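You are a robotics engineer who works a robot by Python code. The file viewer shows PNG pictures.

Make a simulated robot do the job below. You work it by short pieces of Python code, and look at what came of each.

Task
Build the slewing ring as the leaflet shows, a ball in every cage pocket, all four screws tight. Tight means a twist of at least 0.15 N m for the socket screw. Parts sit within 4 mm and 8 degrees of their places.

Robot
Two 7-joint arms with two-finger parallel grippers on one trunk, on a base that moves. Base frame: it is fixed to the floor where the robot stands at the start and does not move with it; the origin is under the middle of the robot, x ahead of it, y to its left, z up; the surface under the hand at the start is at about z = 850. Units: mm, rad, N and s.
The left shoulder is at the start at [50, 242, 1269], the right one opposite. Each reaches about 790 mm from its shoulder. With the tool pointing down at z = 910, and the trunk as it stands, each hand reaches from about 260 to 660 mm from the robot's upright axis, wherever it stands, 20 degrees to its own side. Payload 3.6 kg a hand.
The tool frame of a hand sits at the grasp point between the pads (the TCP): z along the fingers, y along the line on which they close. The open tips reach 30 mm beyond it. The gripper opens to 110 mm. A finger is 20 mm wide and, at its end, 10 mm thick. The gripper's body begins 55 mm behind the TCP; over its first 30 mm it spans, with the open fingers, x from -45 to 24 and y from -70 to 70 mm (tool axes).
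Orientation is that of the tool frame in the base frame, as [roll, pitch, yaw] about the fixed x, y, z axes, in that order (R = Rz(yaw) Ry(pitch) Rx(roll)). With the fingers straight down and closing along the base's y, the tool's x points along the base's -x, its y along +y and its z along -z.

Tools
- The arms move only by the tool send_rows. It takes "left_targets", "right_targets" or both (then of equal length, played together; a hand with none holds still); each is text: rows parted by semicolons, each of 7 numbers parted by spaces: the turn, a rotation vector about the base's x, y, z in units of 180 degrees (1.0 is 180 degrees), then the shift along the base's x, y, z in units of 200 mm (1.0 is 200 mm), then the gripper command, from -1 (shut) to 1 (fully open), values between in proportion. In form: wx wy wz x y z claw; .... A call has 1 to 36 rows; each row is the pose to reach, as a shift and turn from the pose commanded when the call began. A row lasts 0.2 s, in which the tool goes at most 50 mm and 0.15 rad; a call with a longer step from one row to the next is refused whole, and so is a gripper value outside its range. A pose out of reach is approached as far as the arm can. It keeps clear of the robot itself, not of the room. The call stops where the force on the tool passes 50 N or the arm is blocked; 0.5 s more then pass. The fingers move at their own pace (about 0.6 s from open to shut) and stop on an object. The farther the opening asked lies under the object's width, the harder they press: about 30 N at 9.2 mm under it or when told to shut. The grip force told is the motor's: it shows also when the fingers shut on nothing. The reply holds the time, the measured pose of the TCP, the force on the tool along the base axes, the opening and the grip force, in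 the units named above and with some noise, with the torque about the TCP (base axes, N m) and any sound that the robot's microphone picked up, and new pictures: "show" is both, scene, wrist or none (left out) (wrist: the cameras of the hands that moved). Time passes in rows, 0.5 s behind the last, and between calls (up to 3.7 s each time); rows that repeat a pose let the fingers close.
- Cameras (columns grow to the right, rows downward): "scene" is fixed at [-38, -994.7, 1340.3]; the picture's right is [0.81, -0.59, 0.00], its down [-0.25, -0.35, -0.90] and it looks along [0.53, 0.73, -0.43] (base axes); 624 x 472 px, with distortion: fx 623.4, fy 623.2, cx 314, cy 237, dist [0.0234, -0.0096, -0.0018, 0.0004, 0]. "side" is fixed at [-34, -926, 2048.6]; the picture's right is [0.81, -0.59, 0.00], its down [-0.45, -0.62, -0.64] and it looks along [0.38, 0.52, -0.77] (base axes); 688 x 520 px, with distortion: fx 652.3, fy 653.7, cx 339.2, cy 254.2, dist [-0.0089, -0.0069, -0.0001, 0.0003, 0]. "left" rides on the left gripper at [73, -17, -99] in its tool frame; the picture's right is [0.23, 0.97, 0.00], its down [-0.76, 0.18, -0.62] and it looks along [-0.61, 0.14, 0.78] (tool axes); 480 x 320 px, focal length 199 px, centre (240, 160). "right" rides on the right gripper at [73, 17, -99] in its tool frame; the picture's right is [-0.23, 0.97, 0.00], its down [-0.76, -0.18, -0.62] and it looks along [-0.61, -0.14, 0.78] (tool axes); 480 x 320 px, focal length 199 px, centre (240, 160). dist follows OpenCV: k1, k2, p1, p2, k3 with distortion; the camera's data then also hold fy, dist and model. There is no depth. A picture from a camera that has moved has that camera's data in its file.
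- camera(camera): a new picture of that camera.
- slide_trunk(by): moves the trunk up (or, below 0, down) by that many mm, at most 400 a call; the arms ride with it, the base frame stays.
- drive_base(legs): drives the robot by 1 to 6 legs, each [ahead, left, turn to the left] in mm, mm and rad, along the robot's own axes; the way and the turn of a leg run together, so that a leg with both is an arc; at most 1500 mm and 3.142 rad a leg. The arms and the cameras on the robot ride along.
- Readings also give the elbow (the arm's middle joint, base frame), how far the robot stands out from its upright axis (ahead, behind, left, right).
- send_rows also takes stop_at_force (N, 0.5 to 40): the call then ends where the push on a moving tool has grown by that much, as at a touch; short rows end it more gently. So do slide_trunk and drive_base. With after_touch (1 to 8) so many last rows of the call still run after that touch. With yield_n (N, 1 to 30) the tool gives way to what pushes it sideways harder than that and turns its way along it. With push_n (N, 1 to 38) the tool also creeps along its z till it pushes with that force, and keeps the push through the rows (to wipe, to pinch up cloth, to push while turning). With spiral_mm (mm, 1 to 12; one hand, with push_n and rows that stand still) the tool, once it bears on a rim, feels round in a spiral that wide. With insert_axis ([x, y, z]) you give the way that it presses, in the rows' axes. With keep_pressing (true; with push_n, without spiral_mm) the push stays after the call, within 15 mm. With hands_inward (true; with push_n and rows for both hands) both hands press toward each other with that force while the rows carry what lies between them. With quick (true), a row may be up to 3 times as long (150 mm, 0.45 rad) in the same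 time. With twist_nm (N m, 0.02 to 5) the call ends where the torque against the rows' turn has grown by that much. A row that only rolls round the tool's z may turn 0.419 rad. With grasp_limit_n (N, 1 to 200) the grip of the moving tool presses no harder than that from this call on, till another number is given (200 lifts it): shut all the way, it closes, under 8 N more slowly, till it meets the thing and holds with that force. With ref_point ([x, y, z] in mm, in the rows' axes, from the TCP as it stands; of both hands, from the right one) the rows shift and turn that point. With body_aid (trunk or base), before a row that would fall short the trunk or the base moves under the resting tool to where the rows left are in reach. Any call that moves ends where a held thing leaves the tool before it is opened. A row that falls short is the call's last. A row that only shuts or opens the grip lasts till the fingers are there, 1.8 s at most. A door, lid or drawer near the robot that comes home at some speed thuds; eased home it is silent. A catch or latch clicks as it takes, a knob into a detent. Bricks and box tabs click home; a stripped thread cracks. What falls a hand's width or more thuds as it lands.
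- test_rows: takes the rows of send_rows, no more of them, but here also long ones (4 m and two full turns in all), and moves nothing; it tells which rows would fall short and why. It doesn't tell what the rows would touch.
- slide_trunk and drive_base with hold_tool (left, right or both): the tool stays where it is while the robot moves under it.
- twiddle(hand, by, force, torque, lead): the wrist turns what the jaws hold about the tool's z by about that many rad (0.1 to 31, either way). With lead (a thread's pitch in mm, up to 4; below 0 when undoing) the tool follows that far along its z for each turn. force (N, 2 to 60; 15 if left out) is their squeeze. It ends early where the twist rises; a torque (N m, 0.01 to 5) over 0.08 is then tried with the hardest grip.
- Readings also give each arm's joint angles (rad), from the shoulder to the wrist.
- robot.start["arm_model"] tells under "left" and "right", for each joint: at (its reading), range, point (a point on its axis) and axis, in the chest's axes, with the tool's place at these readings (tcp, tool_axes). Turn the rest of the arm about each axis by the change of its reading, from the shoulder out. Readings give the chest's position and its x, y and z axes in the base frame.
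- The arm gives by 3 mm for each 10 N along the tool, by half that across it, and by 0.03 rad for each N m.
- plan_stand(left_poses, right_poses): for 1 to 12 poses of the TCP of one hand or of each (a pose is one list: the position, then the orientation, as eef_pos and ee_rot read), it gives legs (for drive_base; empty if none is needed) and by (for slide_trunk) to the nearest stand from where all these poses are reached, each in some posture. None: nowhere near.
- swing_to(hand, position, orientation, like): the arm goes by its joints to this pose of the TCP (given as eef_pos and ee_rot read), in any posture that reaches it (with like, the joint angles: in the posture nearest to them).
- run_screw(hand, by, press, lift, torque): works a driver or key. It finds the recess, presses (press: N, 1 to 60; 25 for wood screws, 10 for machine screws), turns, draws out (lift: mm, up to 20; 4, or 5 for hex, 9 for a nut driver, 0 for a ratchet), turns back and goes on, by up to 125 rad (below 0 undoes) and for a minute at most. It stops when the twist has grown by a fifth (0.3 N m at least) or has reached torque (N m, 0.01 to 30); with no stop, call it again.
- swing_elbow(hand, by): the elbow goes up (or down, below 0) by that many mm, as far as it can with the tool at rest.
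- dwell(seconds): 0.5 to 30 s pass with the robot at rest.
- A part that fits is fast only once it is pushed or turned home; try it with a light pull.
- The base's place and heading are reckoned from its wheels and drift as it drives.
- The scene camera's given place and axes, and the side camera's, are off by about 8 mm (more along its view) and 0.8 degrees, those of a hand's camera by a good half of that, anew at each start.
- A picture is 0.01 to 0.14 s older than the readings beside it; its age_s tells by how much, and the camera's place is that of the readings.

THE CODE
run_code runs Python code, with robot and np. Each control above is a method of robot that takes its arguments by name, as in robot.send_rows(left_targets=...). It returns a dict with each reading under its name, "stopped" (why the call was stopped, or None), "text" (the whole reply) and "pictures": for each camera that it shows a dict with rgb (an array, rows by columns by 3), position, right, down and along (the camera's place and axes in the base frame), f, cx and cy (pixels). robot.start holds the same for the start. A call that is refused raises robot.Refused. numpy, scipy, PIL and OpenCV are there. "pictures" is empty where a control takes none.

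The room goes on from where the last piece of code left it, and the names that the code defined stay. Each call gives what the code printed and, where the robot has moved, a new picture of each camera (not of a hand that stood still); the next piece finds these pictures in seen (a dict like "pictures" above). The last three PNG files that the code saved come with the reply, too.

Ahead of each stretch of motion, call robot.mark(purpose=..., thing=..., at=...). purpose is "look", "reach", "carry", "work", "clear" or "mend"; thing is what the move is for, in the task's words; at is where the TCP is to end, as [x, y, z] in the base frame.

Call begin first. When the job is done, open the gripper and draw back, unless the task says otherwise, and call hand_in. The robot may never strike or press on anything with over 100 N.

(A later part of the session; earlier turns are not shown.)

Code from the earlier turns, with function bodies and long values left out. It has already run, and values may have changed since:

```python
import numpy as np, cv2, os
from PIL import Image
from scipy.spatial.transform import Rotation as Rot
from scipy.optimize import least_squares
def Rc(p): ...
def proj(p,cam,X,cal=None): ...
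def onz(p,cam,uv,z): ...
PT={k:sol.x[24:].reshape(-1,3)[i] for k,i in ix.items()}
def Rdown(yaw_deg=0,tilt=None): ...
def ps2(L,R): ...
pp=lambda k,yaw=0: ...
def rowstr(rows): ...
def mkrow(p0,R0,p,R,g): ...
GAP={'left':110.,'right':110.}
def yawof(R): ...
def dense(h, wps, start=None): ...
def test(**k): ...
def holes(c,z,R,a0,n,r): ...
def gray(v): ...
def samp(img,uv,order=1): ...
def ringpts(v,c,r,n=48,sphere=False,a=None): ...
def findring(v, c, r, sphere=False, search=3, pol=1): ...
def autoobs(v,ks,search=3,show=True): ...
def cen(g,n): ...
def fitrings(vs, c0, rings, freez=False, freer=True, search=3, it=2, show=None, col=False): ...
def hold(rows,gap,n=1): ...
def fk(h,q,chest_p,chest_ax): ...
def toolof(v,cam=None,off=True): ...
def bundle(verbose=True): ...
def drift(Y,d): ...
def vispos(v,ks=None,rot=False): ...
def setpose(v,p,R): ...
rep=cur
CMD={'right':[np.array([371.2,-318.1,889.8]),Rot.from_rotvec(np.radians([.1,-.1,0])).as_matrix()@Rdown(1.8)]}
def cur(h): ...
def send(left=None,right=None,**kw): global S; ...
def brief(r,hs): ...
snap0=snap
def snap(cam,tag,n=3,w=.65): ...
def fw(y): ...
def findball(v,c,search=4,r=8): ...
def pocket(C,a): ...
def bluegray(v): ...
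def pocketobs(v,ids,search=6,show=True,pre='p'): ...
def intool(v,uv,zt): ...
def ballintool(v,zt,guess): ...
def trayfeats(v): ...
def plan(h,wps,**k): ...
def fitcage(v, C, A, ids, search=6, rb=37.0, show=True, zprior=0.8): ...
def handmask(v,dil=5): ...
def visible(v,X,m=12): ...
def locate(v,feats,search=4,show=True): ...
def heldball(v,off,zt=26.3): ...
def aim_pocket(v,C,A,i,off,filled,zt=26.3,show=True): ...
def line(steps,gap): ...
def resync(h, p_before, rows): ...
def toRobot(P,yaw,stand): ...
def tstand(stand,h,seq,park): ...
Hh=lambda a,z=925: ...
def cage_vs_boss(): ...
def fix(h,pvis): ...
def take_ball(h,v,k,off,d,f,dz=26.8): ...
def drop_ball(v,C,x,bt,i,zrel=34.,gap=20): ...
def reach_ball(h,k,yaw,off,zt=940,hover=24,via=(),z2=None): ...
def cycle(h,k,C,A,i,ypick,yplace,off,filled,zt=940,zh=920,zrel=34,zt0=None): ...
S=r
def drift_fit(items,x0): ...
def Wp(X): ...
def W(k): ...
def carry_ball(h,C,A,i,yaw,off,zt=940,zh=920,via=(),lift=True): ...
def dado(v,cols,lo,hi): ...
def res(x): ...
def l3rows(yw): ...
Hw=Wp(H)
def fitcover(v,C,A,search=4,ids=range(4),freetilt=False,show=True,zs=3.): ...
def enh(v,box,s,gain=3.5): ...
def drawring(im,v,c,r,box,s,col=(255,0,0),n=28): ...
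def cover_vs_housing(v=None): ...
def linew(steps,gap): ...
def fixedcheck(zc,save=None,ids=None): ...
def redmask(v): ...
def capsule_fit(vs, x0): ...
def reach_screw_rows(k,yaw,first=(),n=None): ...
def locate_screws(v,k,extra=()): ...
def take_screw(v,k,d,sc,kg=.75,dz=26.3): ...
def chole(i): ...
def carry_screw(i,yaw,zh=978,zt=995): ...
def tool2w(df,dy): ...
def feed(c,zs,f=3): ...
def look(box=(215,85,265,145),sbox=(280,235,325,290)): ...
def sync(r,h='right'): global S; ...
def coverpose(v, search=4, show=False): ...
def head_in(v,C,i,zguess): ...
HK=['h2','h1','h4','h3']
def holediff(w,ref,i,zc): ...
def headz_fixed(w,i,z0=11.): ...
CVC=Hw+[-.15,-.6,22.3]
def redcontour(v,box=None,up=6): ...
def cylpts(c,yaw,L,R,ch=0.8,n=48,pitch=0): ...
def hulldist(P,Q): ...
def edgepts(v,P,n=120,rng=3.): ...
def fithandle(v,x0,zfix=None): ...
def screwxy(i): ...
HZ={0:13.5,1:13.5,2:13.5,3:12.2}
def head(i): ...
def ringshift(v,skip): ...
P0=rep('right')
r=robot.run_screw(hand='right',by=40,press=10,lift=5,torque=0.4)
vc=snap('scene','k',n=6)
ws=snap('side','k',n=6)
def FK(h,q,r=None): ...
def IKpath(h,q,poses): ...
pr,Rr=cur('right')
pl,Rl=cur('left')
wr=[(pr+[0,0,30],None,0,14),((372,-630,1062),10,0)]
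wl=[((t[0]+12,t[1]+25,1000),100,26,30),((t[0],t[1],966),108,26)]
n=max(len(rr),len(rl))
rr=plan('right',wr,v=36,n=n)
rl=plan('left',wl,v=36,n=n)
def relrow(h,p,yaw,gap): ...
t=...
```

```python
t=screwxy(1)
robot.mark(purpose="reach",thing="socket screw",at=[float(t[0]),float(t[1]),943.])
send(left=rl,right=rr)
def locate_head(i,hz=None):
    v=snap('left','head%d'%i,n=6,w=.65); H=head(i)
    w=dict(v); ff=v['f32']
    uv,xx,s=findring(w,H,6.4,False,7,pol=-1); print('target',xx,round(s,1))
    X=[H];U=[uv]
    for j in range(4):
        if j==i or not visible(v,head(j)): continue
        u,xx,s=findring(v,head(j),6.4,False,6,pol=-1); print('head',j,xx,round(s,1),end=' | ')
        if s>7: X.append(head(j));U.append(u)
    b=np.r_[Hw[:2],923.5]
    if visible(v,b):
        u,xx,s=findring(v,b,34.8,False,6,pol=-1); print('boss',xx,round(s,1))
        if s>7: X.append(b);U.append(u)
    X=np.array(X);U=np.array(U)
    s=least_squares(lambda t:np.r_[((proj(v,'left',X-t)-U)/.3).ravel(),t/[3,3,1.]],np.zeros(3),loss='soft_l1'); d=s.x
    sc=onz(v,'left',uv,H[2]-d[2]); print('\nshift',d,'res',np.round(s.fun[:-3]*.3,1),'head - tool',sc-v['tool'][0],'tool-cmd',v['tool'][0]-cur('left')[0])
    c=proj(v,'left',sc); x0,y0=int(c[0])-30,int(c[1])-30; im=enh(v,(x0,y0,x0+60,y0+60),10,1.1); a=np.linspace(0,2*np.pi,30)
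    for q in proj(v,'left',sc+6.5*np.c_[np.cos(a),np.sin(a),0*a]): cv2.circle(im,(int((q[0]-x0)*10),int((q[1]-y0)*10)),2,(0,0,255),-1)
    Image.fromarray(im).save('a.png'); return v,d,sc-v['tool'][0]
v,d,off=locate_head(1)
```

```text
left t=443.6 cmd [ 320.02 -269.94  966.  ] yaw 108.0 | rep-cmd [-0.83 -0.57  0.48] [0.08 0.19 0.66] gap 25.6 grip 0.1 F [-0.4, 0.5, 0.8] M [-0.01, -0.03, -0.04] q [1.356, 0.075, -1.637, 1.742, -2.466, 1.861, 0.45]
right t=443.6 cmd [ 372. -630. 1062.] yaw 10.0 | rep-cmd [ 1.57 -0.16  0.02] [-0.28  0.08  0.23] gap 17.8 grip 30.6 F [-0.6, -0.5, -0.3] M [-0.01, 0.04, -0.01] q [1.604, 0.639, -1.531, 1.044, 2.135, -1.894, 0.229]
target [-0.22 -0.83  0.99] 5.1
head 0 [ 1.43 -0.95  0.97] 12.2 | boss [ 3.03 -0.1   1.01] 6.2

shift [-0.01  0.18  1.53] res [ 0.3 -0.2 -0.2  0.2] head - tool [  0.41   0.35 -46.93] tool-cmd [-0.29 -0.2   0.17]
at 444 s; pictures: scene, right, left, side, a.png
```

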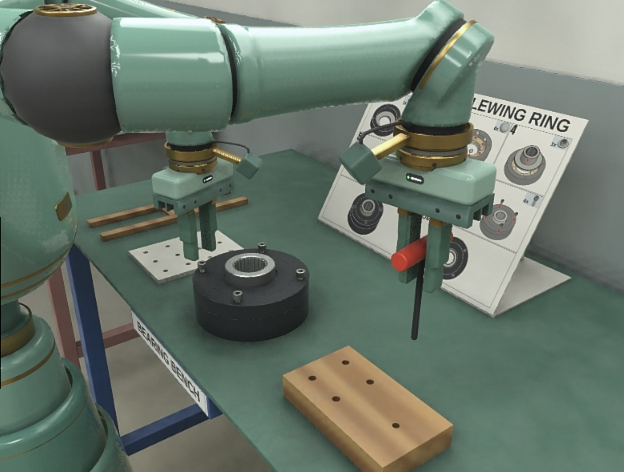

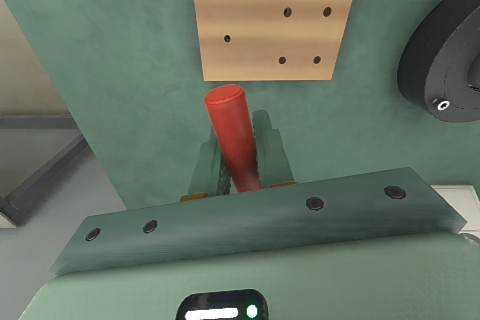

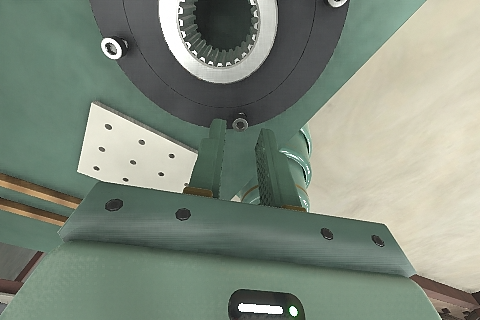

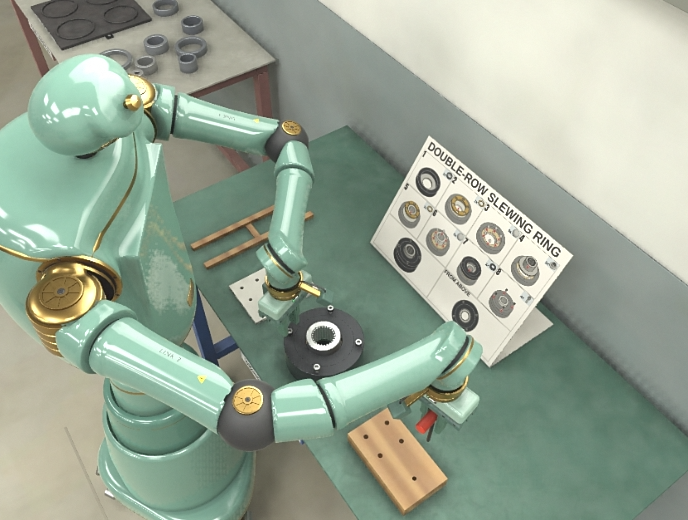

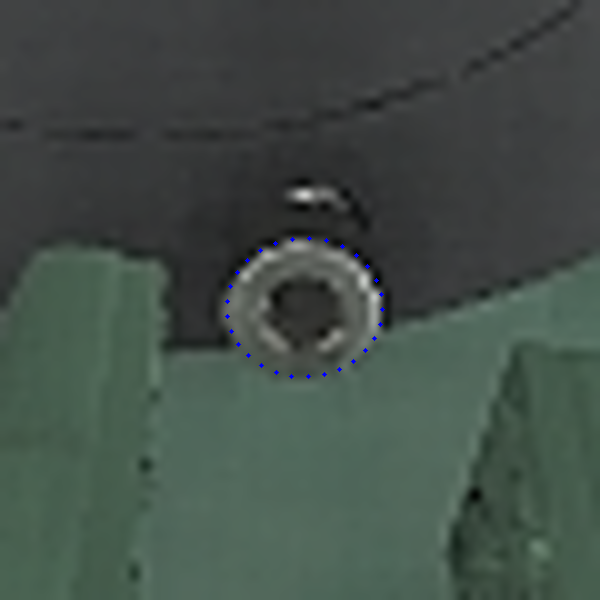

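```python
def rollrows(ang,gap,dz=0.,d0=(0,0,0),wmax=.41):
    n=int(np.ceil(abs(ang)/wmax+1)); w=np.ones(n); w[0]=w[-1]=.5; s=np.cumsum(w)/w.sum()
    return [[0,0,ang*a/np.pi,d0[0]/200,d0[1]/200,(d0[2]+dz*a)/200,gap/55-1] for a in s]
def q7(h='left'): return S[h+'_joint angles'][6]
GG=8.4
p,R=cur('left'); tt=p+np.r_[off[:2]*.9,-23.4]
send(left=hold(plan('left',[(np.r_[tt[:2],p[2]-8],None,26,5),(tt,None,20)],v=12),GG,3),grasp_limit_n=200)
h=head(1); robot.mark(purpose="work",thing="socket screw",at=[float(a) for a in tt])
ang=-2.45-q7()
pre=[[0,0,0,0,0,-1/200,GG/55-1]]
try:
    r=send(left=pre+rollrows(ang,GG,dz=ang*1.25/6.283,d0=(0,0,-1)),twist_nm=.08); LEAD=True
except robot.Refused as e:
    print('refused',e); LEAD=False
    r=send(left=pre+rollrows(ang,GG,d0=(0,0,-1)),twist_nm=.08)
vl=snap('left','x',n=4); vc=snap('scene','x',n=6)
Image.fromarray(enh(vc,(175,225,235,295),12,1.5)).save('a.png'); Image.fromarray(enh(vl,(210,100,270,165),12,1.5)).save('b.png')
```

```text
left t=445.3 cmd [ 320.39 -269.63  942.6 ] yaw 108.0 | rep-cmd [-0.36 -1.03  1.  ] [0.09 0.21 0.59] gap 12.0 grip 11.1 F [1.2, -0.7, 0.9] M [-0.02, -0.04, 0.0] q [1.314, 0.073, -1.665, 1.71, -2.491, 1.819, 0.452]
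left t=447.7 cmd [ 320.39 -269.63  941.02] yaw -58.3 | rep-cmd [0.26 0.48 0.93] [-0.15 -0.06  0.4 ] gap 12.0 grip 10.8 F [-1.8, -5.4, 0.4] M [-0.12, 0.03, 0.0] q [1.658, -0.021, -2.019, 1.716, -2.012, 1.325, -2.168]
at 448 s; pictures: scene, left, side, a.png, b.png
```

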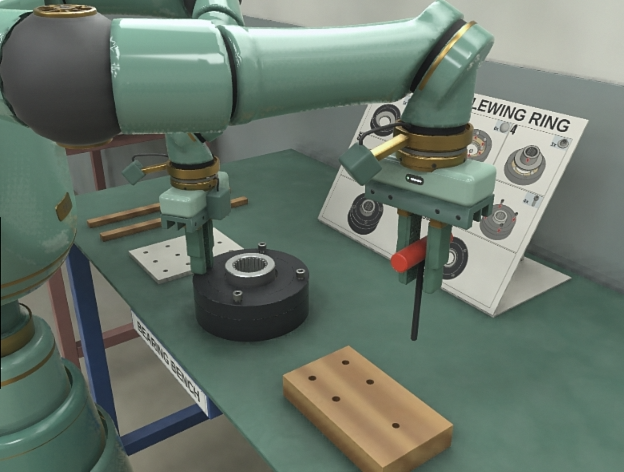

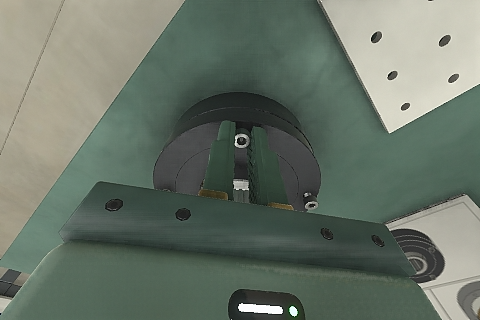

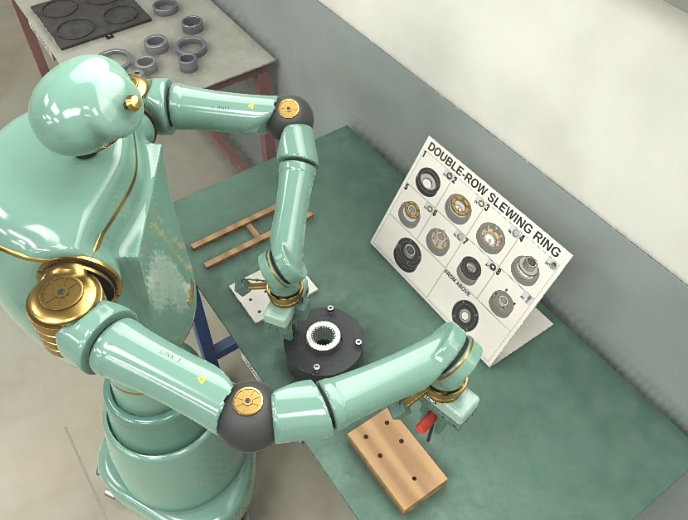

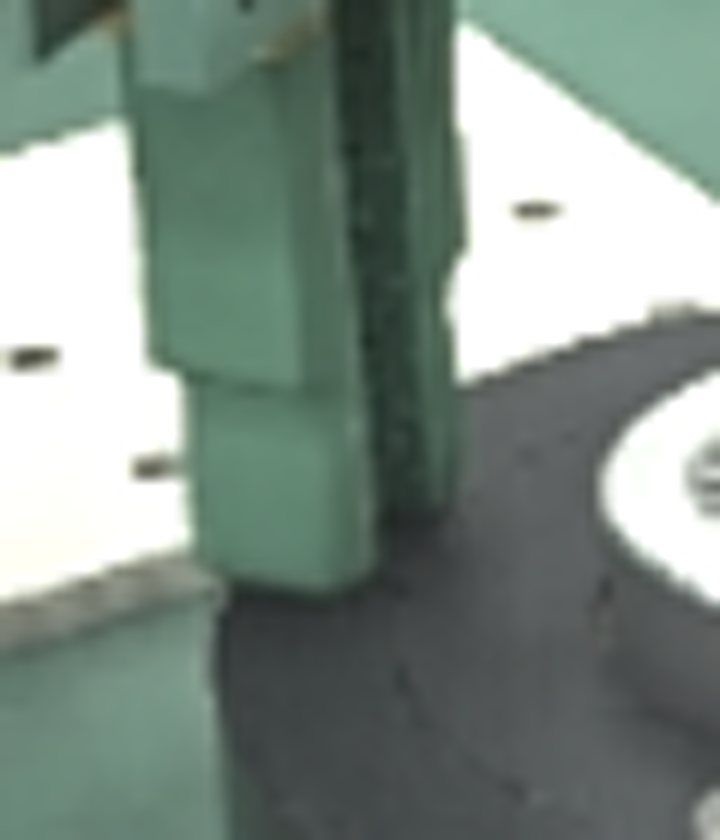

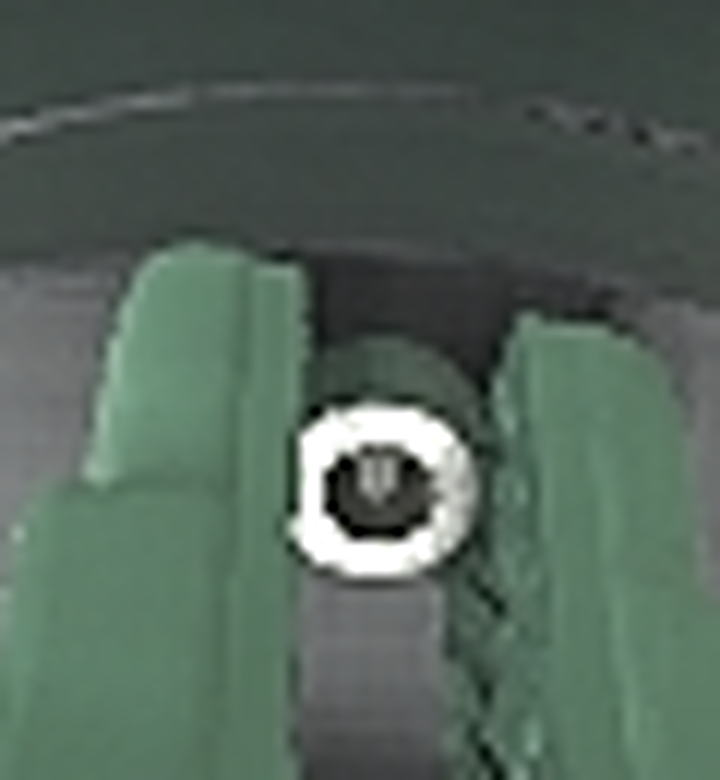

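```python
def headdepth():
    vl=snap('left','x',n=3,w=0); p,R=vl['tool']; c=p+R@[0,0,28.]
    uv,xx,s=findring(vl,c,3.3,False,6,pol=1); u2,x2,s2=findring(vl,c,6.3,False,6,pol=-1)
    zs=np.arange(15,45,.05); P=proj(vl,'left',p+zs[:,None]*R[:,2]); 
    j=np.linalg.norm(P-u2,axis=1).argmin(); k=np.linalg.norm(P-uv,axis=1).argmin()
    print('   head top at tool z %.1f (%.0f), socket %.1f (%.0f)'%(zs[j],s2,zs[k],s)); return vl
TOT=2.9
def stroke(ang,c=(0,0),tw=.075,back=None,press=0.):
    global TOT
    back=ang if back is None else back
    ld=ang*1.25/6.283; up=back*1.25/6.283+press
    rows=[[0,0,0,0,0,0,19/55-1]]+[[r[0],r[1],r[2],c[0]/200*r[2]/(back/np.pi),c[1]/200*r[2]/(back/np.pi),r[5],r[6]] for r in rollrows(back,19,dz=up)]
    rows+= [rows[-1][:6]+[GG/55-1]]*2
    r=send(left=rows); F0=np.array(r['left_wrist_force'])
    y0=rep('left')[1]; c0=[a.copy() for a in cur('left')]
    r=send(left=rollrows(-ang,GG,dz=-ld-press),twist_nm=tw)
    done=ang
    if r['stopped']:
        a=Rot.from_matrix(rep('left')[1]@y0.T).as_rotvec()[2]; done=(-a)%(2*np.pi)
        if done>ang+.5: done-=2*np.pi
        CMD['left']=[c0[0]+[0,0,-(ld+press)*done/ang],Rot.from_rotvec([0,0,-done]).as_matrix()@c0[1]]
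    TOT+=done; print('   total %.1f'%TOT); headdepth()
    return r,done,F0,np.array(r['left_wrist_force'])
headdepth()
r,dn,F0,F1=stroke(4.2,c=(-.1,-.5))
if not r['stopped']: r,dn,F0,F1=stroke(4.2)
```

```text
head top at tool z 22.5 (9), socket 22.4 (12)
left t=452.1 cmd [ 320.29 -270.13  941.86] yaw -177.6 | rep-cmd [0.33 0.5  0.13] [-0.27  0.18  0.67] gap 12.0 grip 11.9 F [-0.1, -1.7, 0.3] M [-0.01, -0.01, -0.01] q [1.281, 0.082, -1.635, 1.716, -2.539, 1.852, 1.724]
left t=454.8 cmd [ 320.29 -270.13  941.02] yaw -58.3 | rep-cmd [0.06 1.02 0.49] [-0.02  0.06 -0.01] gap 12.1 grip 12.1 F [-1.4, -1.2, 0.0] M [-0.04, 0.06, 0.02] q [1.751, -0.072, -2.114, 1.712, -1.873, 1.19, -2.129]
   total 7.1
   head top at tool z 21.7 (8), socket 21.4 (10)
left t=458.8 cmd [ 320.29 -270.13  941.86] yaw -177.6 | rep-cmd [-0.07  0.45  0.93] [-0.26 -0.05  0.65] gap 12.0 grip 11.1 F [-0.4, 0.4, -0.5] M [-0.04, 0.02, -0.04] q [1.3, 0.077, -1.655, 1.716, -2.517, 1.833, 1.744]
left t=461.6 cmd [ 320.29 -270.13  941.02] yaw -58.3 | rep-cmd [0.41 1.25 0.7 ] [ 0.22 -0.07  0.54] gap 12.1 grip 11.6 F [-1.7, -1.7, -0.8] M [0.01, 0.06, 0.02] q [1.751, -0.073, -2.112, 1.709, -1.869, 1.197, -2.128]
   total 11.3
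   head top at tool z 23.2 (8), socket 23.2 (10)
at 462 s; pictures: scene, side
```

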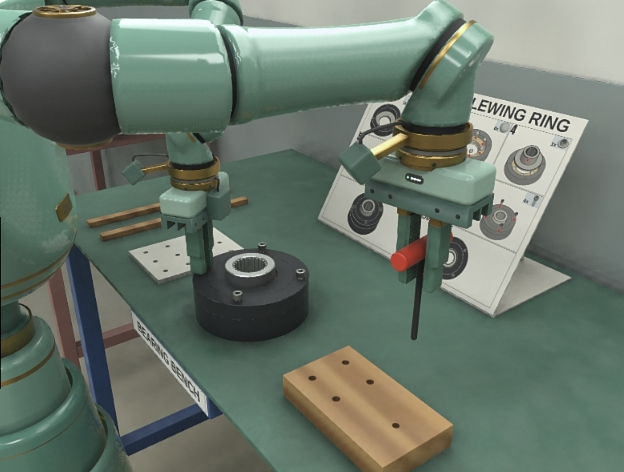

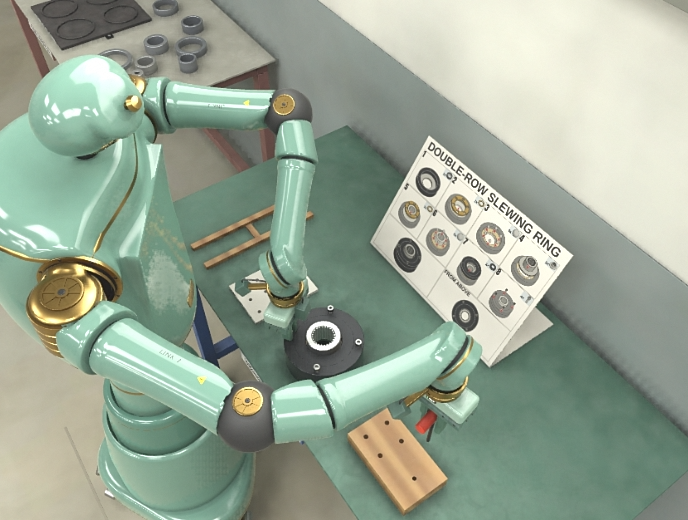

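```python
r,dn,F0,F1=stroke(4.3,back=4.7,c=(-.2,-.1))
for k in range(2):
    if r['stopped']: break
    r,dn,F0,F1=stroke(4.3)
vl=snap('left','x',n=4); Image.fromarray(enh(vl,(210,100,270,165),12,1.5)).save('b.png')
```

```text
left t=466.4 cmd [ 320.09 -270.23  941.96] yaw -149.0 | rep-cmd [1.85 1.15 0.47] [-0.11  0.18  0.61] gap 12.4 grip 11.6 F [1.5, 0.2, 0.2] M [-0.06, -0.06, 0.0] q [1.286, 0.08, -1.635, 1.716, -2.534, 1.855, 2.222]
left t=469.2 cmd [ 320.09 -270.23  941.1 ] yaw -35.4 | rep-cmd [-0.56  0.41  0.27] [ 0.15 -0.07  0.11] gap 11.9 grip 10.6 F [-0.2, -3.9, -0.3] M [-0.1, 0.02, 0.02] q [1.759, -0.079, -2.121, 1.712, -1.859, 1.182, -1.726]
   total 15.6
   head top at tool z 24.5 (7), socket 24.8 (8)
left t=473.2 cmd [ 320.09 -270.23  941.96] yaw -149.0 | rep-cmd [1.2  1.57 1.06] [0.2  0.04 0.41] gap 11.5 grip 11.7 F [-0.8, 0.4, 1.1] M [0.01, 0.03, -0.01] q [1.306, 0.075, -1.649, 1.714, -2.512, 1.843, 2.236]
left t=476.0 cmd [ 320.09 -270.23  941.1 ] yaw -35.4 | rep-cmd [0.64 1.21 1.25] [-0.02 -0.07  0.34] gap 11.0 grip 9.5 F [-0.8, -4.6, 1.2] M [-0.1, 0.0, -0.02] q [1.768, -0.079, -2.122, 1.717, -1.855, 1.175, -1.714]
   total 19.9
   head top at tool z 27.0 (5), socket 26.6 (9)
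left t=480.1 cmd [ 320.09 -270.23  941.96] yaw -149.0 | rep-cmd [0.92 1.04 1.27] [-0.19 -0.11  0.47] gap 11.0 grip 9.0 F [3.6, -1.3, 0.7] M [-0.04, 0.0, 0.05] q [1.339, 0.073, -1.682, 1.723, -2.47, 1.798, 2.271]
left t=482.9 cmd [ 320.09 -270.23  941.1 ] yaw -35.4 | rep-cmd [1.65 0.29 0.99] [-0.25  0.07  0.25] gap 11.0 grip 8.8 F [0.2, -1.6, 2.1] M [-0.09, -0.02, -0.01] q [1.778, -0.08, -2.131, 1.721, -1.84, 1.155, -1.712]
   total 24.2
   head top at tool z 27.4 (6), socket 26.8 (10)
at 483 s; pictures: scene, left, side, b.png
```

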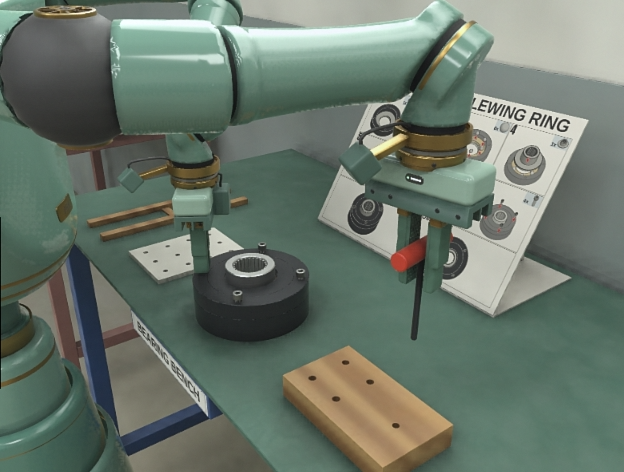

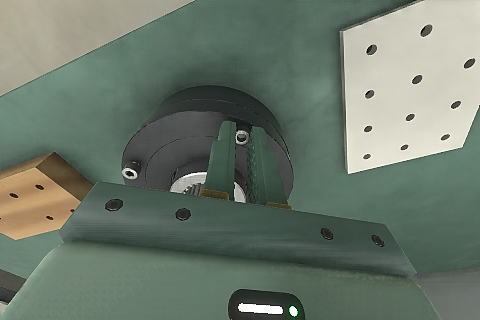

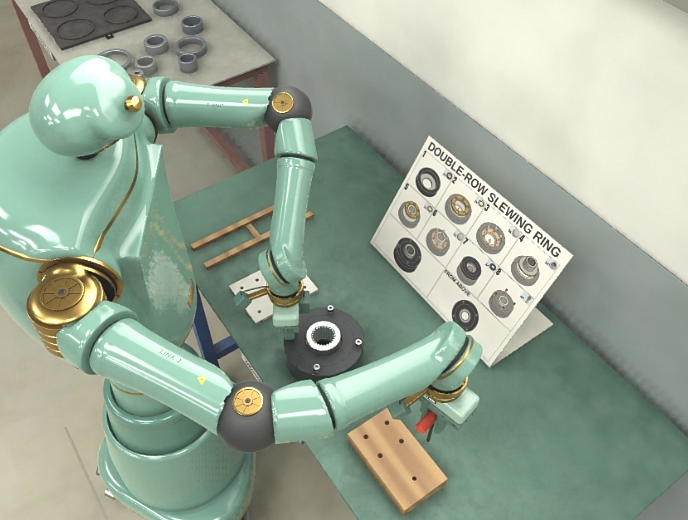

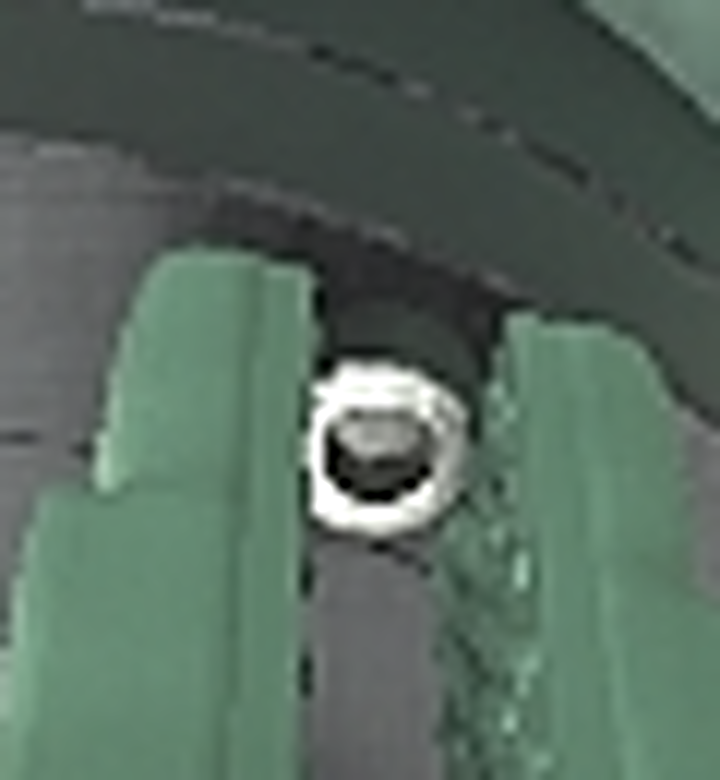

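```python
GG=5.5
r,dn,F0,F1=stroke(4.3,c=(.1,-.3))
print(r['stopped'])
vl=snap('left','x',n=4); Image.fromarray(enh(vl,(210,100,270,165),12,1.5)).save('b.png')
vc=snap('scene','x',n=6); Image.fromarray(enh(vc,(175,225,235,295),12,1.5)).save('a.png')
```

```text
left t=487.2 cmd [ 320.19 -270.53  941.96] yaw -149.0 | rep-cmd [1.76 0.92 0.21] [-0.09 -0.07  0.48] gap 11.0 grip 15.3 F [-1.4, 1.3, 0.2] M [0.06, -0.02, -0.02] q [1.344, 0.07, -1.7, 1.71, -2.449, 1.772, 2.283]
left t=489.1 cmd [ 320.19 -270.53  941.1 ] yaw -35.4 | rep-cmd [0.47 0.63 1.47] [  0.3    0.3  136.04] gap 11.0 grip 17.7 F [-0.5, 1.1, 0.0] M [0.01, 0.07, -0.01] q [1.585, 0.012, -1.946, 1.712, -2.103, 1.426, 0.546]
STOPPED stopped in row 7 (left hand): the torque grew by the amount asked; the commanded pose is now the measured one
   total 26.1
   head top at tool z 28.0 (2), socket 27.6 (4)
stopped in row 7 (left hand): the torque grew by the amount asked; the commanded pose is now the measured one
at 489 s; pictures: scene, left, side, b.png, a.png
```

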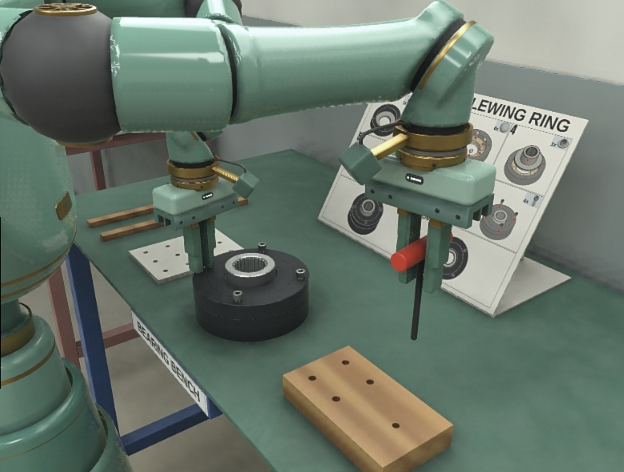

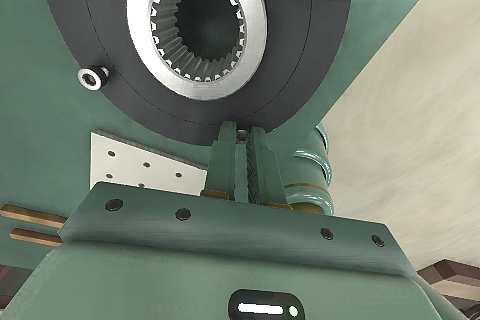

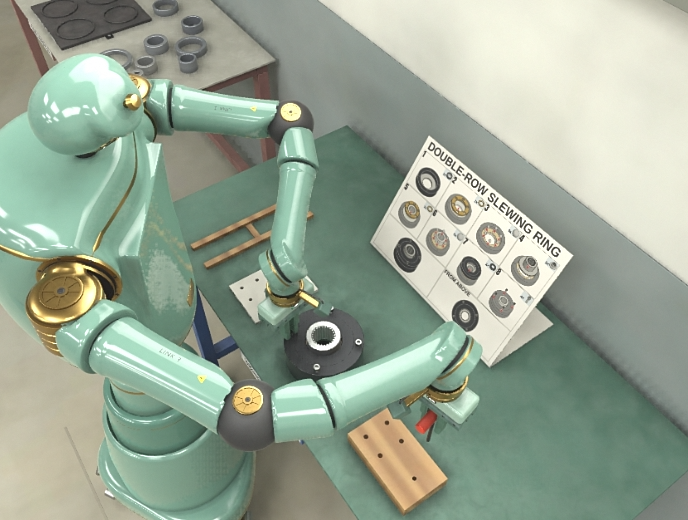

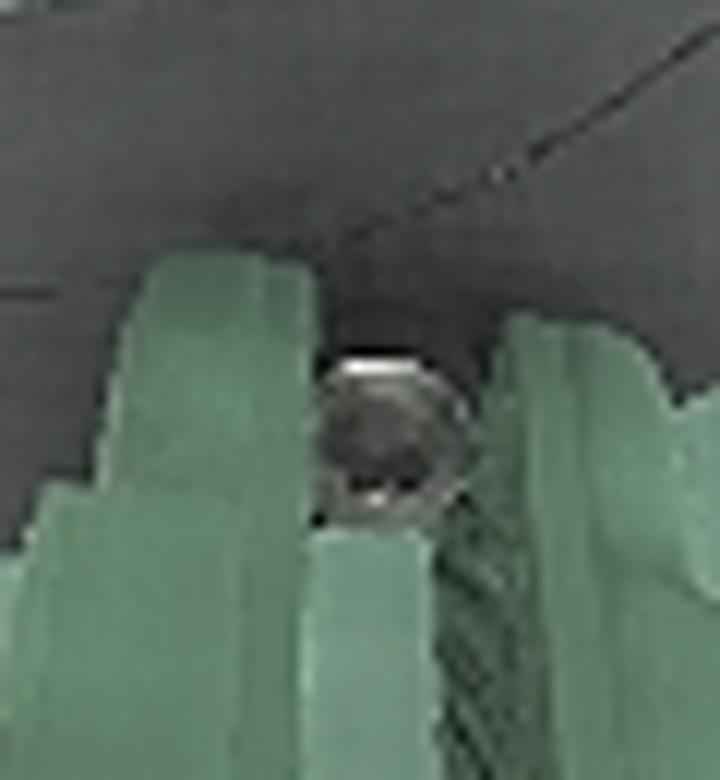

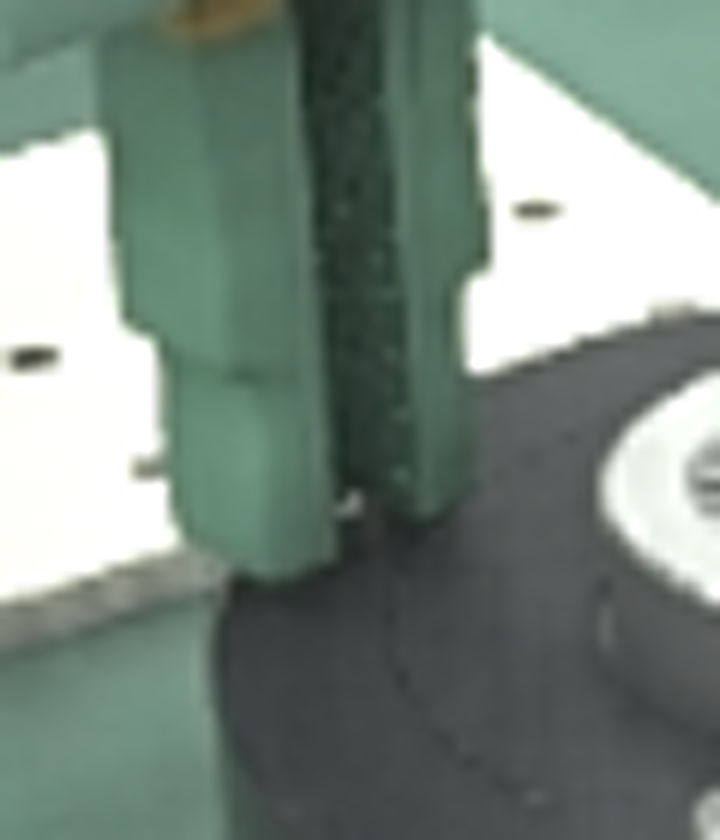

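```python
HZ[1]=8.; HZ[2]=12.
def planyaw(h,wps,dyaw,n,gap):
    # path by plan(), with a steady turn about z of dyaw degrees laid over it (may exceed 180)
    rows=plan(h,[(w[0],None,gap)+tuple(w[1:]) for w in wps],v=30,n=n); N=len(rows)
    wt=np.ones(N); wt[0]=.3; wt[-1]=.5; s=np.cumsum(wt)/wt.sum()
    assert abs(np.radians(dyaw))*wt.max()/wt.sum()<.149
    for r,a in zip(rows,s): r[2]=dyaw*a/180
    return rows
def goto_head(i,dyaw):
    p,R=cur('left'); t=screwxy(i)
    robot.mark(purpose="clear",thing="socket screw",at=[float(p[0]),float(p[1]),968.])
    send(left=[[0,0,0,0,0,0,24/55-1]])
    robot.mark(purpose="reach",thing="socket screw",at=[float(t[0]),float(t[1]),941.])
    n=max(8,int(np.ceil(abs(np.radians(dyaw))/.145+1.3)))
    rows=planyaw('left',[(np.r_[p[:2],974],8),(np.r_[t,974],8),(np.r_[t,964],)],dyaw,n,24)
    tt=test(left=rows); assert tt=='every row is in reach',tt
    send(left=rows)
print(yawof(cur('left')[1]))
goto_head(2,222-yawof(cur('left')[1]))
v,d,off=locate_head(2)
ws=snap('side','x',n=6); wc=snap('scene','x',n=6); headz_fixed(ws,1,8); Image.fromarray(enh(wc,(180,230,320,320),8,1.5)).save('b.png')
```

```text
100.21132995986694
left t=490.0 cmd [ 320.19 -270.53  941.57] yaw 100.2 | rep-cmd [ 0.13 -0.25  0.23] [-0.36 -0.06  0.63] gap 23.9 grip 0.2 F [-1.0, 0.9, 0.2] M [-0.02, -0.02, -0.03] q [1.587, 0.009, -1.948, 1.716, -2.112, 1.428, 0.557]
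left t=493.8 cmd [ 316.61 -371.65  964.  ] yaw -138.0 | rep-cmd [1.6  1.64 2.3 ] [ 0.21 -0.32  0.6 ] gap 23.9 grip 0.1 F [0.3, 0.6, 0.2] M [0.01, -0.01, 0.01] q [1.417, -0.232, -1.672, 1.199, -2.311, 1.747, 2.267]
target [ 0.56 -0.32  0.99] 10.2
head 3 [-1.59  2.35  0.95] 11.3 | boss [-0.09  2.25  0.99] 6.4

shift [0.47 1.59 1.84] res [ 0.   0.9 -0.  -0.3] head - tool [ -0.58  -1.44 -47.38] tool-cmd [0.56 0.57 0.81]
side 1 head top over cover 22.35 miss 4.06 [-4.46 -3.45  1.11] 3.7
at 494 s; pictures: scene, left, side, a.png, b.png
```

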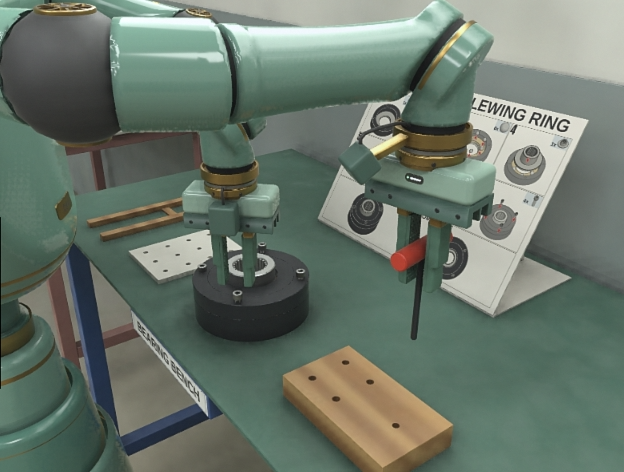

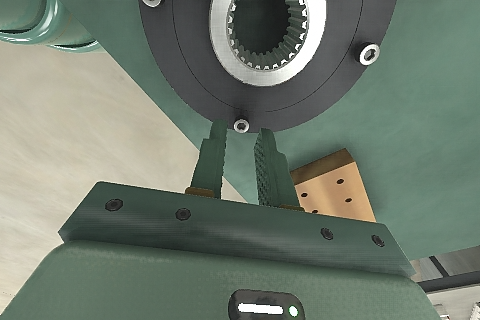

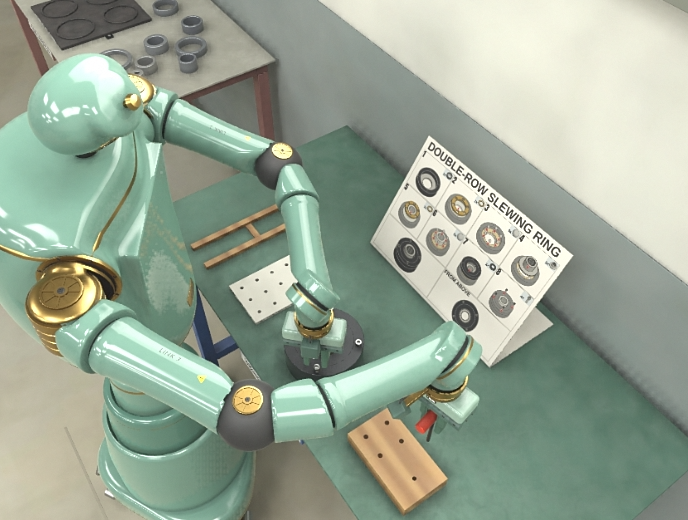

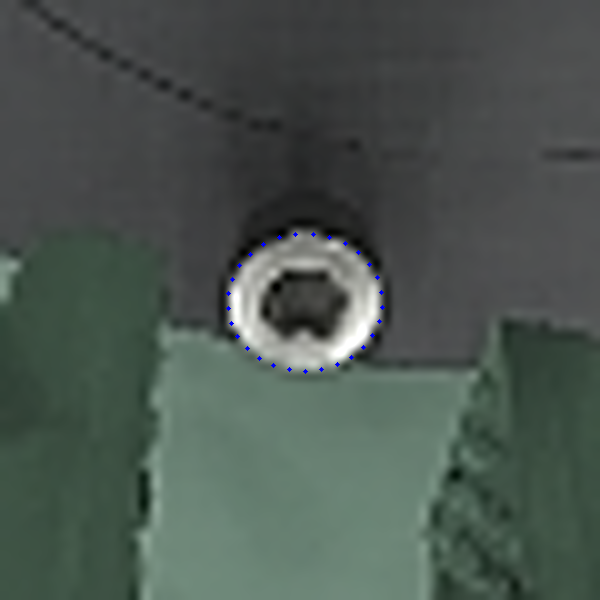

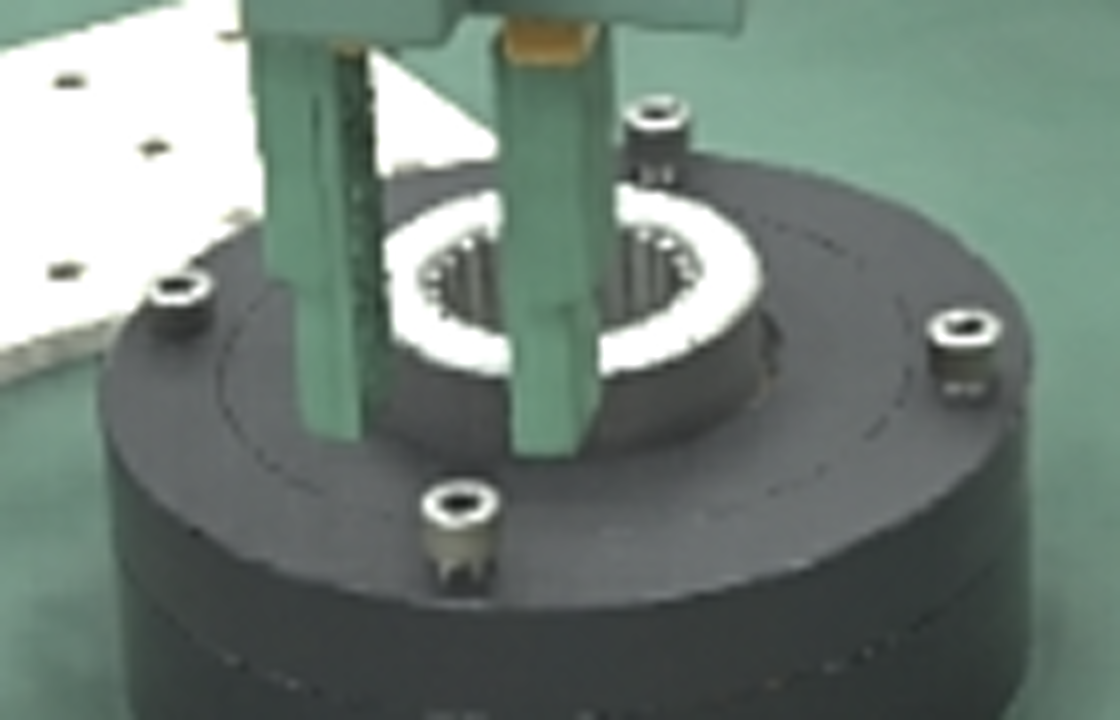

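```python
def fwd(ang,press=0.,tw=.075):
    global TOT
    y0=rep('left')[1]; c0=[a.copy() for a in cur('left')]; ld=ang*1.25/6.283
    pre=[[0,0,0,0,0,-press/200,GG/55-1]] if press else []
    r=send(left=pre+rollrows(-ang,GG,dz=-ld,d0=(0,0,-press)),twist_nm=tw); done=ang
    if r['stopped']:
        a=Rot.from_matrix(rep('left')[1]@y0.T).as_rotvec()[2]; done=(-a)%(2*np.pi)
        if done>ang+.5: done-=2*np.pi
        CMD['left']=[c0[0]+[0,0,-press-ld*done/ang],Rot.from_rotvec([0,0,-done]).as_matrix()@c0[1]]
    TOT+=done; print('   total %.1f'%TOT); headdepth(); return r
def back(ang,c=(0,0)):
    up=ang*1.25/6.283
    rows=[[0,0,0,0,0,0,19/55-1]]+[[r[0],r[1],r[2],c[0]/200*r[2]/(ang/np.pi),c[1]/200*r[2]/(ang/np.pi),r[5],r[6]] for r in rollrows(ang,19,dz=up)]
    return send(left=rows+[rows[-1][:6]+[GG/55-1]]*2)
def rundown(i,off,nmax,press=0.,ang=4.4):
    global TOT,GG
    TOT=0; GG=7.
    p,R=cur('left'); tt=p+np.r_[off[:2]*.9,off[2]-HZ[i]+36.+press]
    r0=send(left=hold(plan('left',[(np.r_[tt[:2],p[2]-8],None,24,5),(tt,None,19)],v=12),GG,3))
    assert 10.5<r0['left_finger_gap']<13.5 and abs(r0['left_wrist_force'][2])<4
    robot.mark(purpose="work",thing="socket screw",at=[float(a) for a in tt])
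    r=fwd(ang,press)
    for k in range(nmax-1):
        if r['stopped']: break
        F=(np.array(r0['left_wrist_force'][:2])+r['left_wrist_force'][:2])/2
        if np.linalg.norm(F)>9: print('side force'); break
        c=F*.12 if np.linalg.norm(F)>1.5 else (0,0)
        GG=7. if r['left_finger_gap']>11.6 else 6.
        r0=back(ang,c); r=fwd(ang)
    return r
r=rundown(2,off,6)
vl=snap('left','x',n=4); Image.fromarray(enh(vl,(210,100,270,165),12,1.5)).save('b.png')
vc=snap('scene','x',n=6); Image.fromarray(enh(vc,(208,255,268,325),12,1.5)).save('a.png')
```

```text
left t=495.9 cmd [ 316.1  -372.95  940.62] yaw -138.0 | rep-cmd [0.53 0.59 1.14] [ 0.02 -0.51  0.48] gap 12.6 grip 16.6 F [-0.5, -2.8, 0.6] M [-0.06, 0.0, -0.01] q [1.368, -0.244, -1.696, 1.162, -2.332, 1.702, 2.271]
left t=498.8 cmd [ 316.1  -372.95  939.75] yaw -30.1 | rep-cmd [0.98 1.46 1.01] [ 0.37 -0.19  0.65] gap 12.1 grip 16.1 F [1.4, 0.0, 0.5] M [0.0, -0.05, 0.0] q [1.62, -0.325, -2.046, 1.145, -1.782, 1.351, -1.99]
   total 4.4
   head top at tool z 23.4 (6), socket 22.8 (8)
left t=502.7 cmd [ 316.1  -372.95  940.62] yaw -138.0 | rep-cmd [1.05 0.8  0.79] [-0.26 -0.3   0.92] gap 12.4 grip 18.4 F [-0.9, 2.0, -0.4] M [0.02, 0.02, 0.04] q [1.374, -0.244, -1.705, 1.161, -2.313, 1.686, 2.283]
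left t=505.6 cmd [ 316.1  -372.95  939.75] yaw -30.1 | rep-cmd [1.14 1.15 1.45] [0.22 0.14 0.45] gap 11.9 grip 18.2 F [2.9, -0.5, -0.7] M [-0.03, -0.06, 0.01] q [1.621, -0.319, -2.046, 1.15, -1.773, 1.342, -1.993]
   total 8.8
   head top at tool z 23.2 (6), socket 23.5 (8)
left t=510.0 cmd [ 316.1  -372.95  940.62] yaw -138.0 | rep-cmd [0.06 2.03 0.55] [-0.29 -0.41  0.67] gap 12.3 grip 19.1 F [-2.2, -0.7, 1.2] M [-0.04, 0.02, 0.03] q [1.377, -0.243, -1.705, 1.164, -2.314, 1.684, 2.285]
left t=512.8 cmd [ 316.1  -372.95  939.75] yaw -30.1 | rep-cmd [1.9  1.64 1.71] [ 0.41 -0.04  0.58] gap 11.9 grip 17.6 F [1.4, -0.8, 2.4] M [-0.04, -0.01, 0.0] q [1.627, -0.328, -2.054, 1.145, -1.761, 1.34, -1.993]
   total 13.2
   head top at tool z 23.8 (6), socket 23.7 (8)
left t=517.0 cmd [ 316.1  -372.95  940.62] yaw -138.0 | rep-cmd [ 1.86  2.75 -1.  ] [ 0.07 -0.22  0.52] gap 12.5 grip 16.8 F [-1.3, 2.6, -0.1] M [0.01, 0.01, -0.02] q [1.389, -0.246, -1.726, 1.157, -2.279, 1.665, 2.286]
left t=519.8 cmd [ 316.1  -372.95  939.75] yaw -30.1 | rep-cmd [-0.75  0.81 -0.08] [0.29 0.07 0.4 ] gap 12.1 grip 15.8 F [-1.6, 1.8, -0.8] M [0.06, 0.01, -0.01] q [1.621, -0.325, -2.053, 1.147, -1.768, 1.339, -1.995]
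   total 17.6
   head top at tool z 23.2 (6), socket 23.1 (8)
left t=523.8 cmd [ 315.92 -372.68  940.62] yaw -138.0 | rep-cmd [ 0.98  1.38 -1.15] [-0.12 -0.29  0.64] gap 12.1 grip 18.1 F [-1.1, 2.4, 0.1] M [0.01, 0.05, 0.02] q [1.389, -0.246, -1.728, 1.157, -2.276, 1.66, 2.292]
left t=526.3 cmd [ 315.92 -372.68  939.75] yaw -30.1 | rep-cmd [-0.11  0.98  0.64] [ 0.29  0.23 64.87] gap 11.8 grip 17.8 F [-0.3, -0.9, 0.0] M [-0.02, -0.03, -0.04] q [1.58, -0.307, -1.995, 1.141, -1.852, 1.391, -0.885]
STOPPED stopped in row 10 (left hand): the torque grew by the amount asked; the commanded pose is now the measured one
   total 20.9
   head top at tool z 22.5 (8), socket 22.5 (11)
at 526 s; pictures: scene, left, side, b.png, a.png
```

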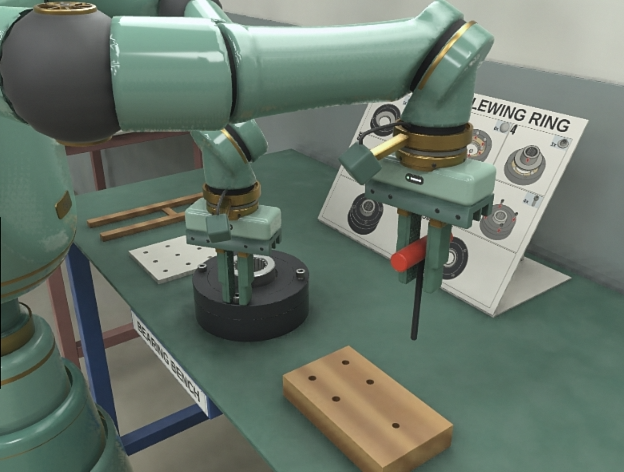

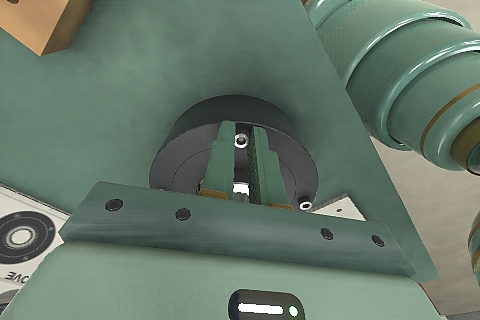

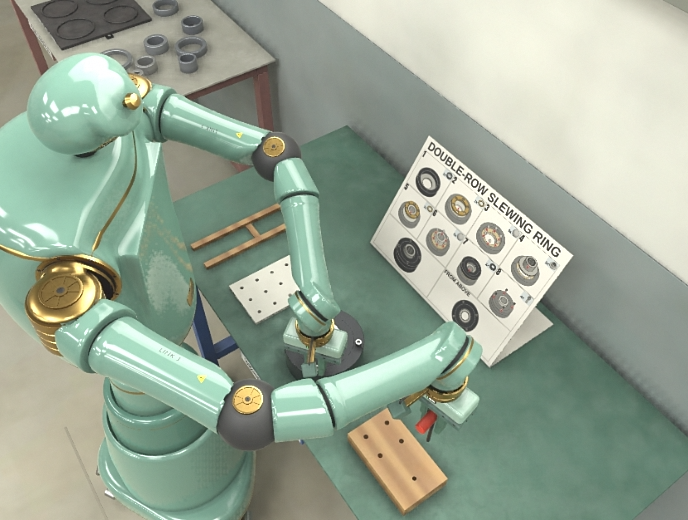

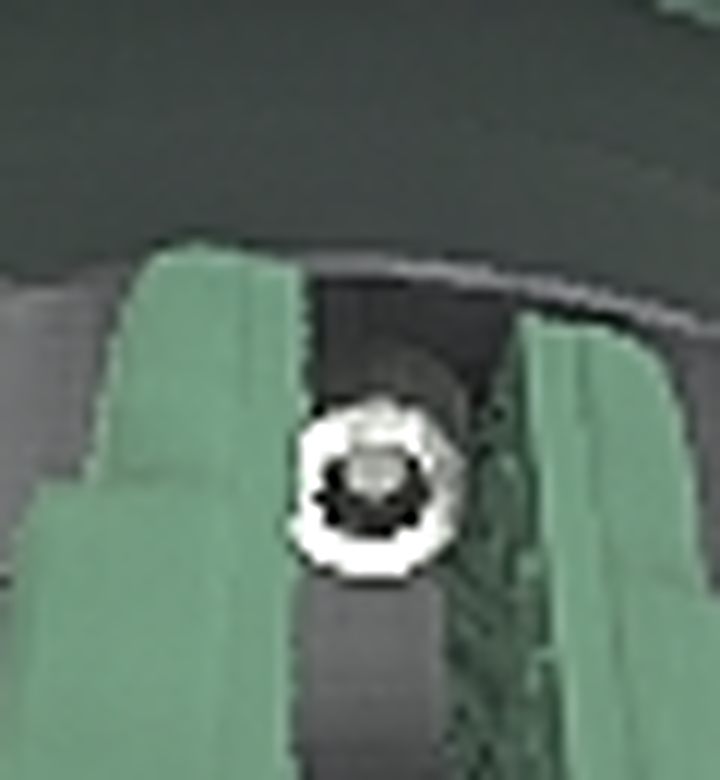

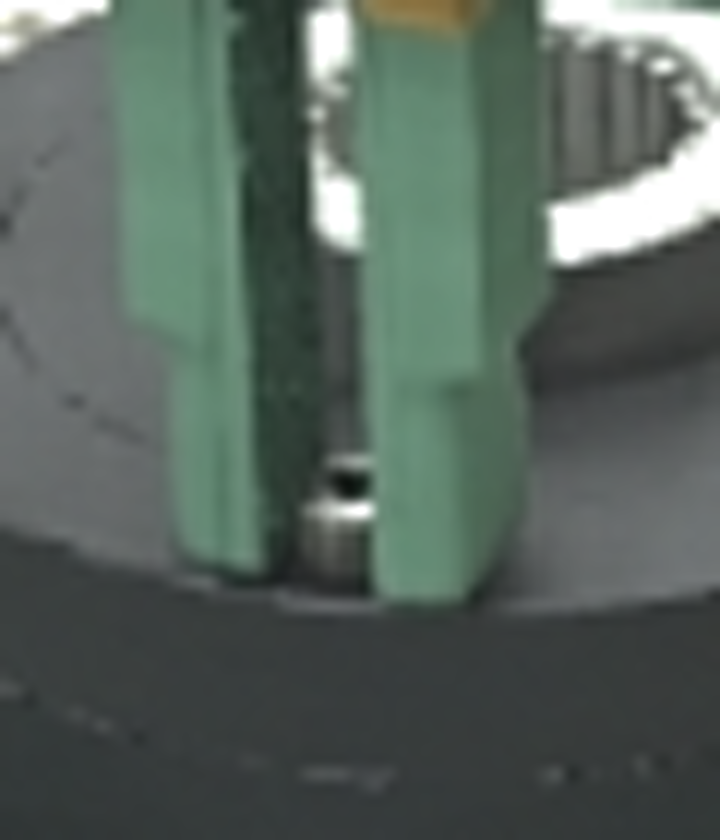

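```python
P=[];A=[]
for k in range(12):
    vv=snap0('left','x',1); P.append(vv['tool'][0]); A.append(vv['tool'][1][:2,2])
print(np.mean(P,0),np.std(P,0),np.degrees(np.mean(A,0)),cur('left')[0])
vl=snap('left','x',n=6,w=0); vc=snap('scene','x',n=8)
p,R=vl['tool']; print(p,yawof(R))
im=enh(vl,(140,85,340,225),6,1.3)
a=np.linspace(0,2*np.pi,200)
def dots(im,v,cam,X,x0,y0,s,col):
    for q in proj(v,cam,X): cv2.circle(im,(int((q[0]-x0)*s),int((q[1]-y0)*s)),1,col,-1)
def circ(c,r,n=60): a=np.linspace(0,2*np.pi,n,endpoint=False); return np.array(c)+r*np.c_[np.cos(a),np.sin(a),0*a]
dots(im,vl,'left',circ(np.r_[screwxy(2),CVC[2]+8],6.5,30),140,85,6,(255,0,0))
dots(im,vl,'left',circ(np.r_[screwxy(1),CVC[2]+8],6.5,30),140,85,6,(255,0,0))
dots(im,vl,'left',circ(CVC,83,200),140,85,6,(255,255,0))
Image.fromarray(im).save('b.png')
im=enh(vc,(185,240,320,345),9,1.5)
for i in range(4): dots(im,vc,'scene',circ(np.r_[PT[HK[i]][:2],PT[HK[i]][2]+22.3+8],6.5,20),185,240,9,(255,0,0))
Image.fromarray(im).save('a.png')
```

```text
[ 315.81 -371.7   940.39] [0. 0. 0.] [-0.33  0.11] [ 315.92 -372.68  939.97]
[ 315.81 -371.7   940.39] 34.45156151538674
at 526 s; pictures: b.png, a.png
```

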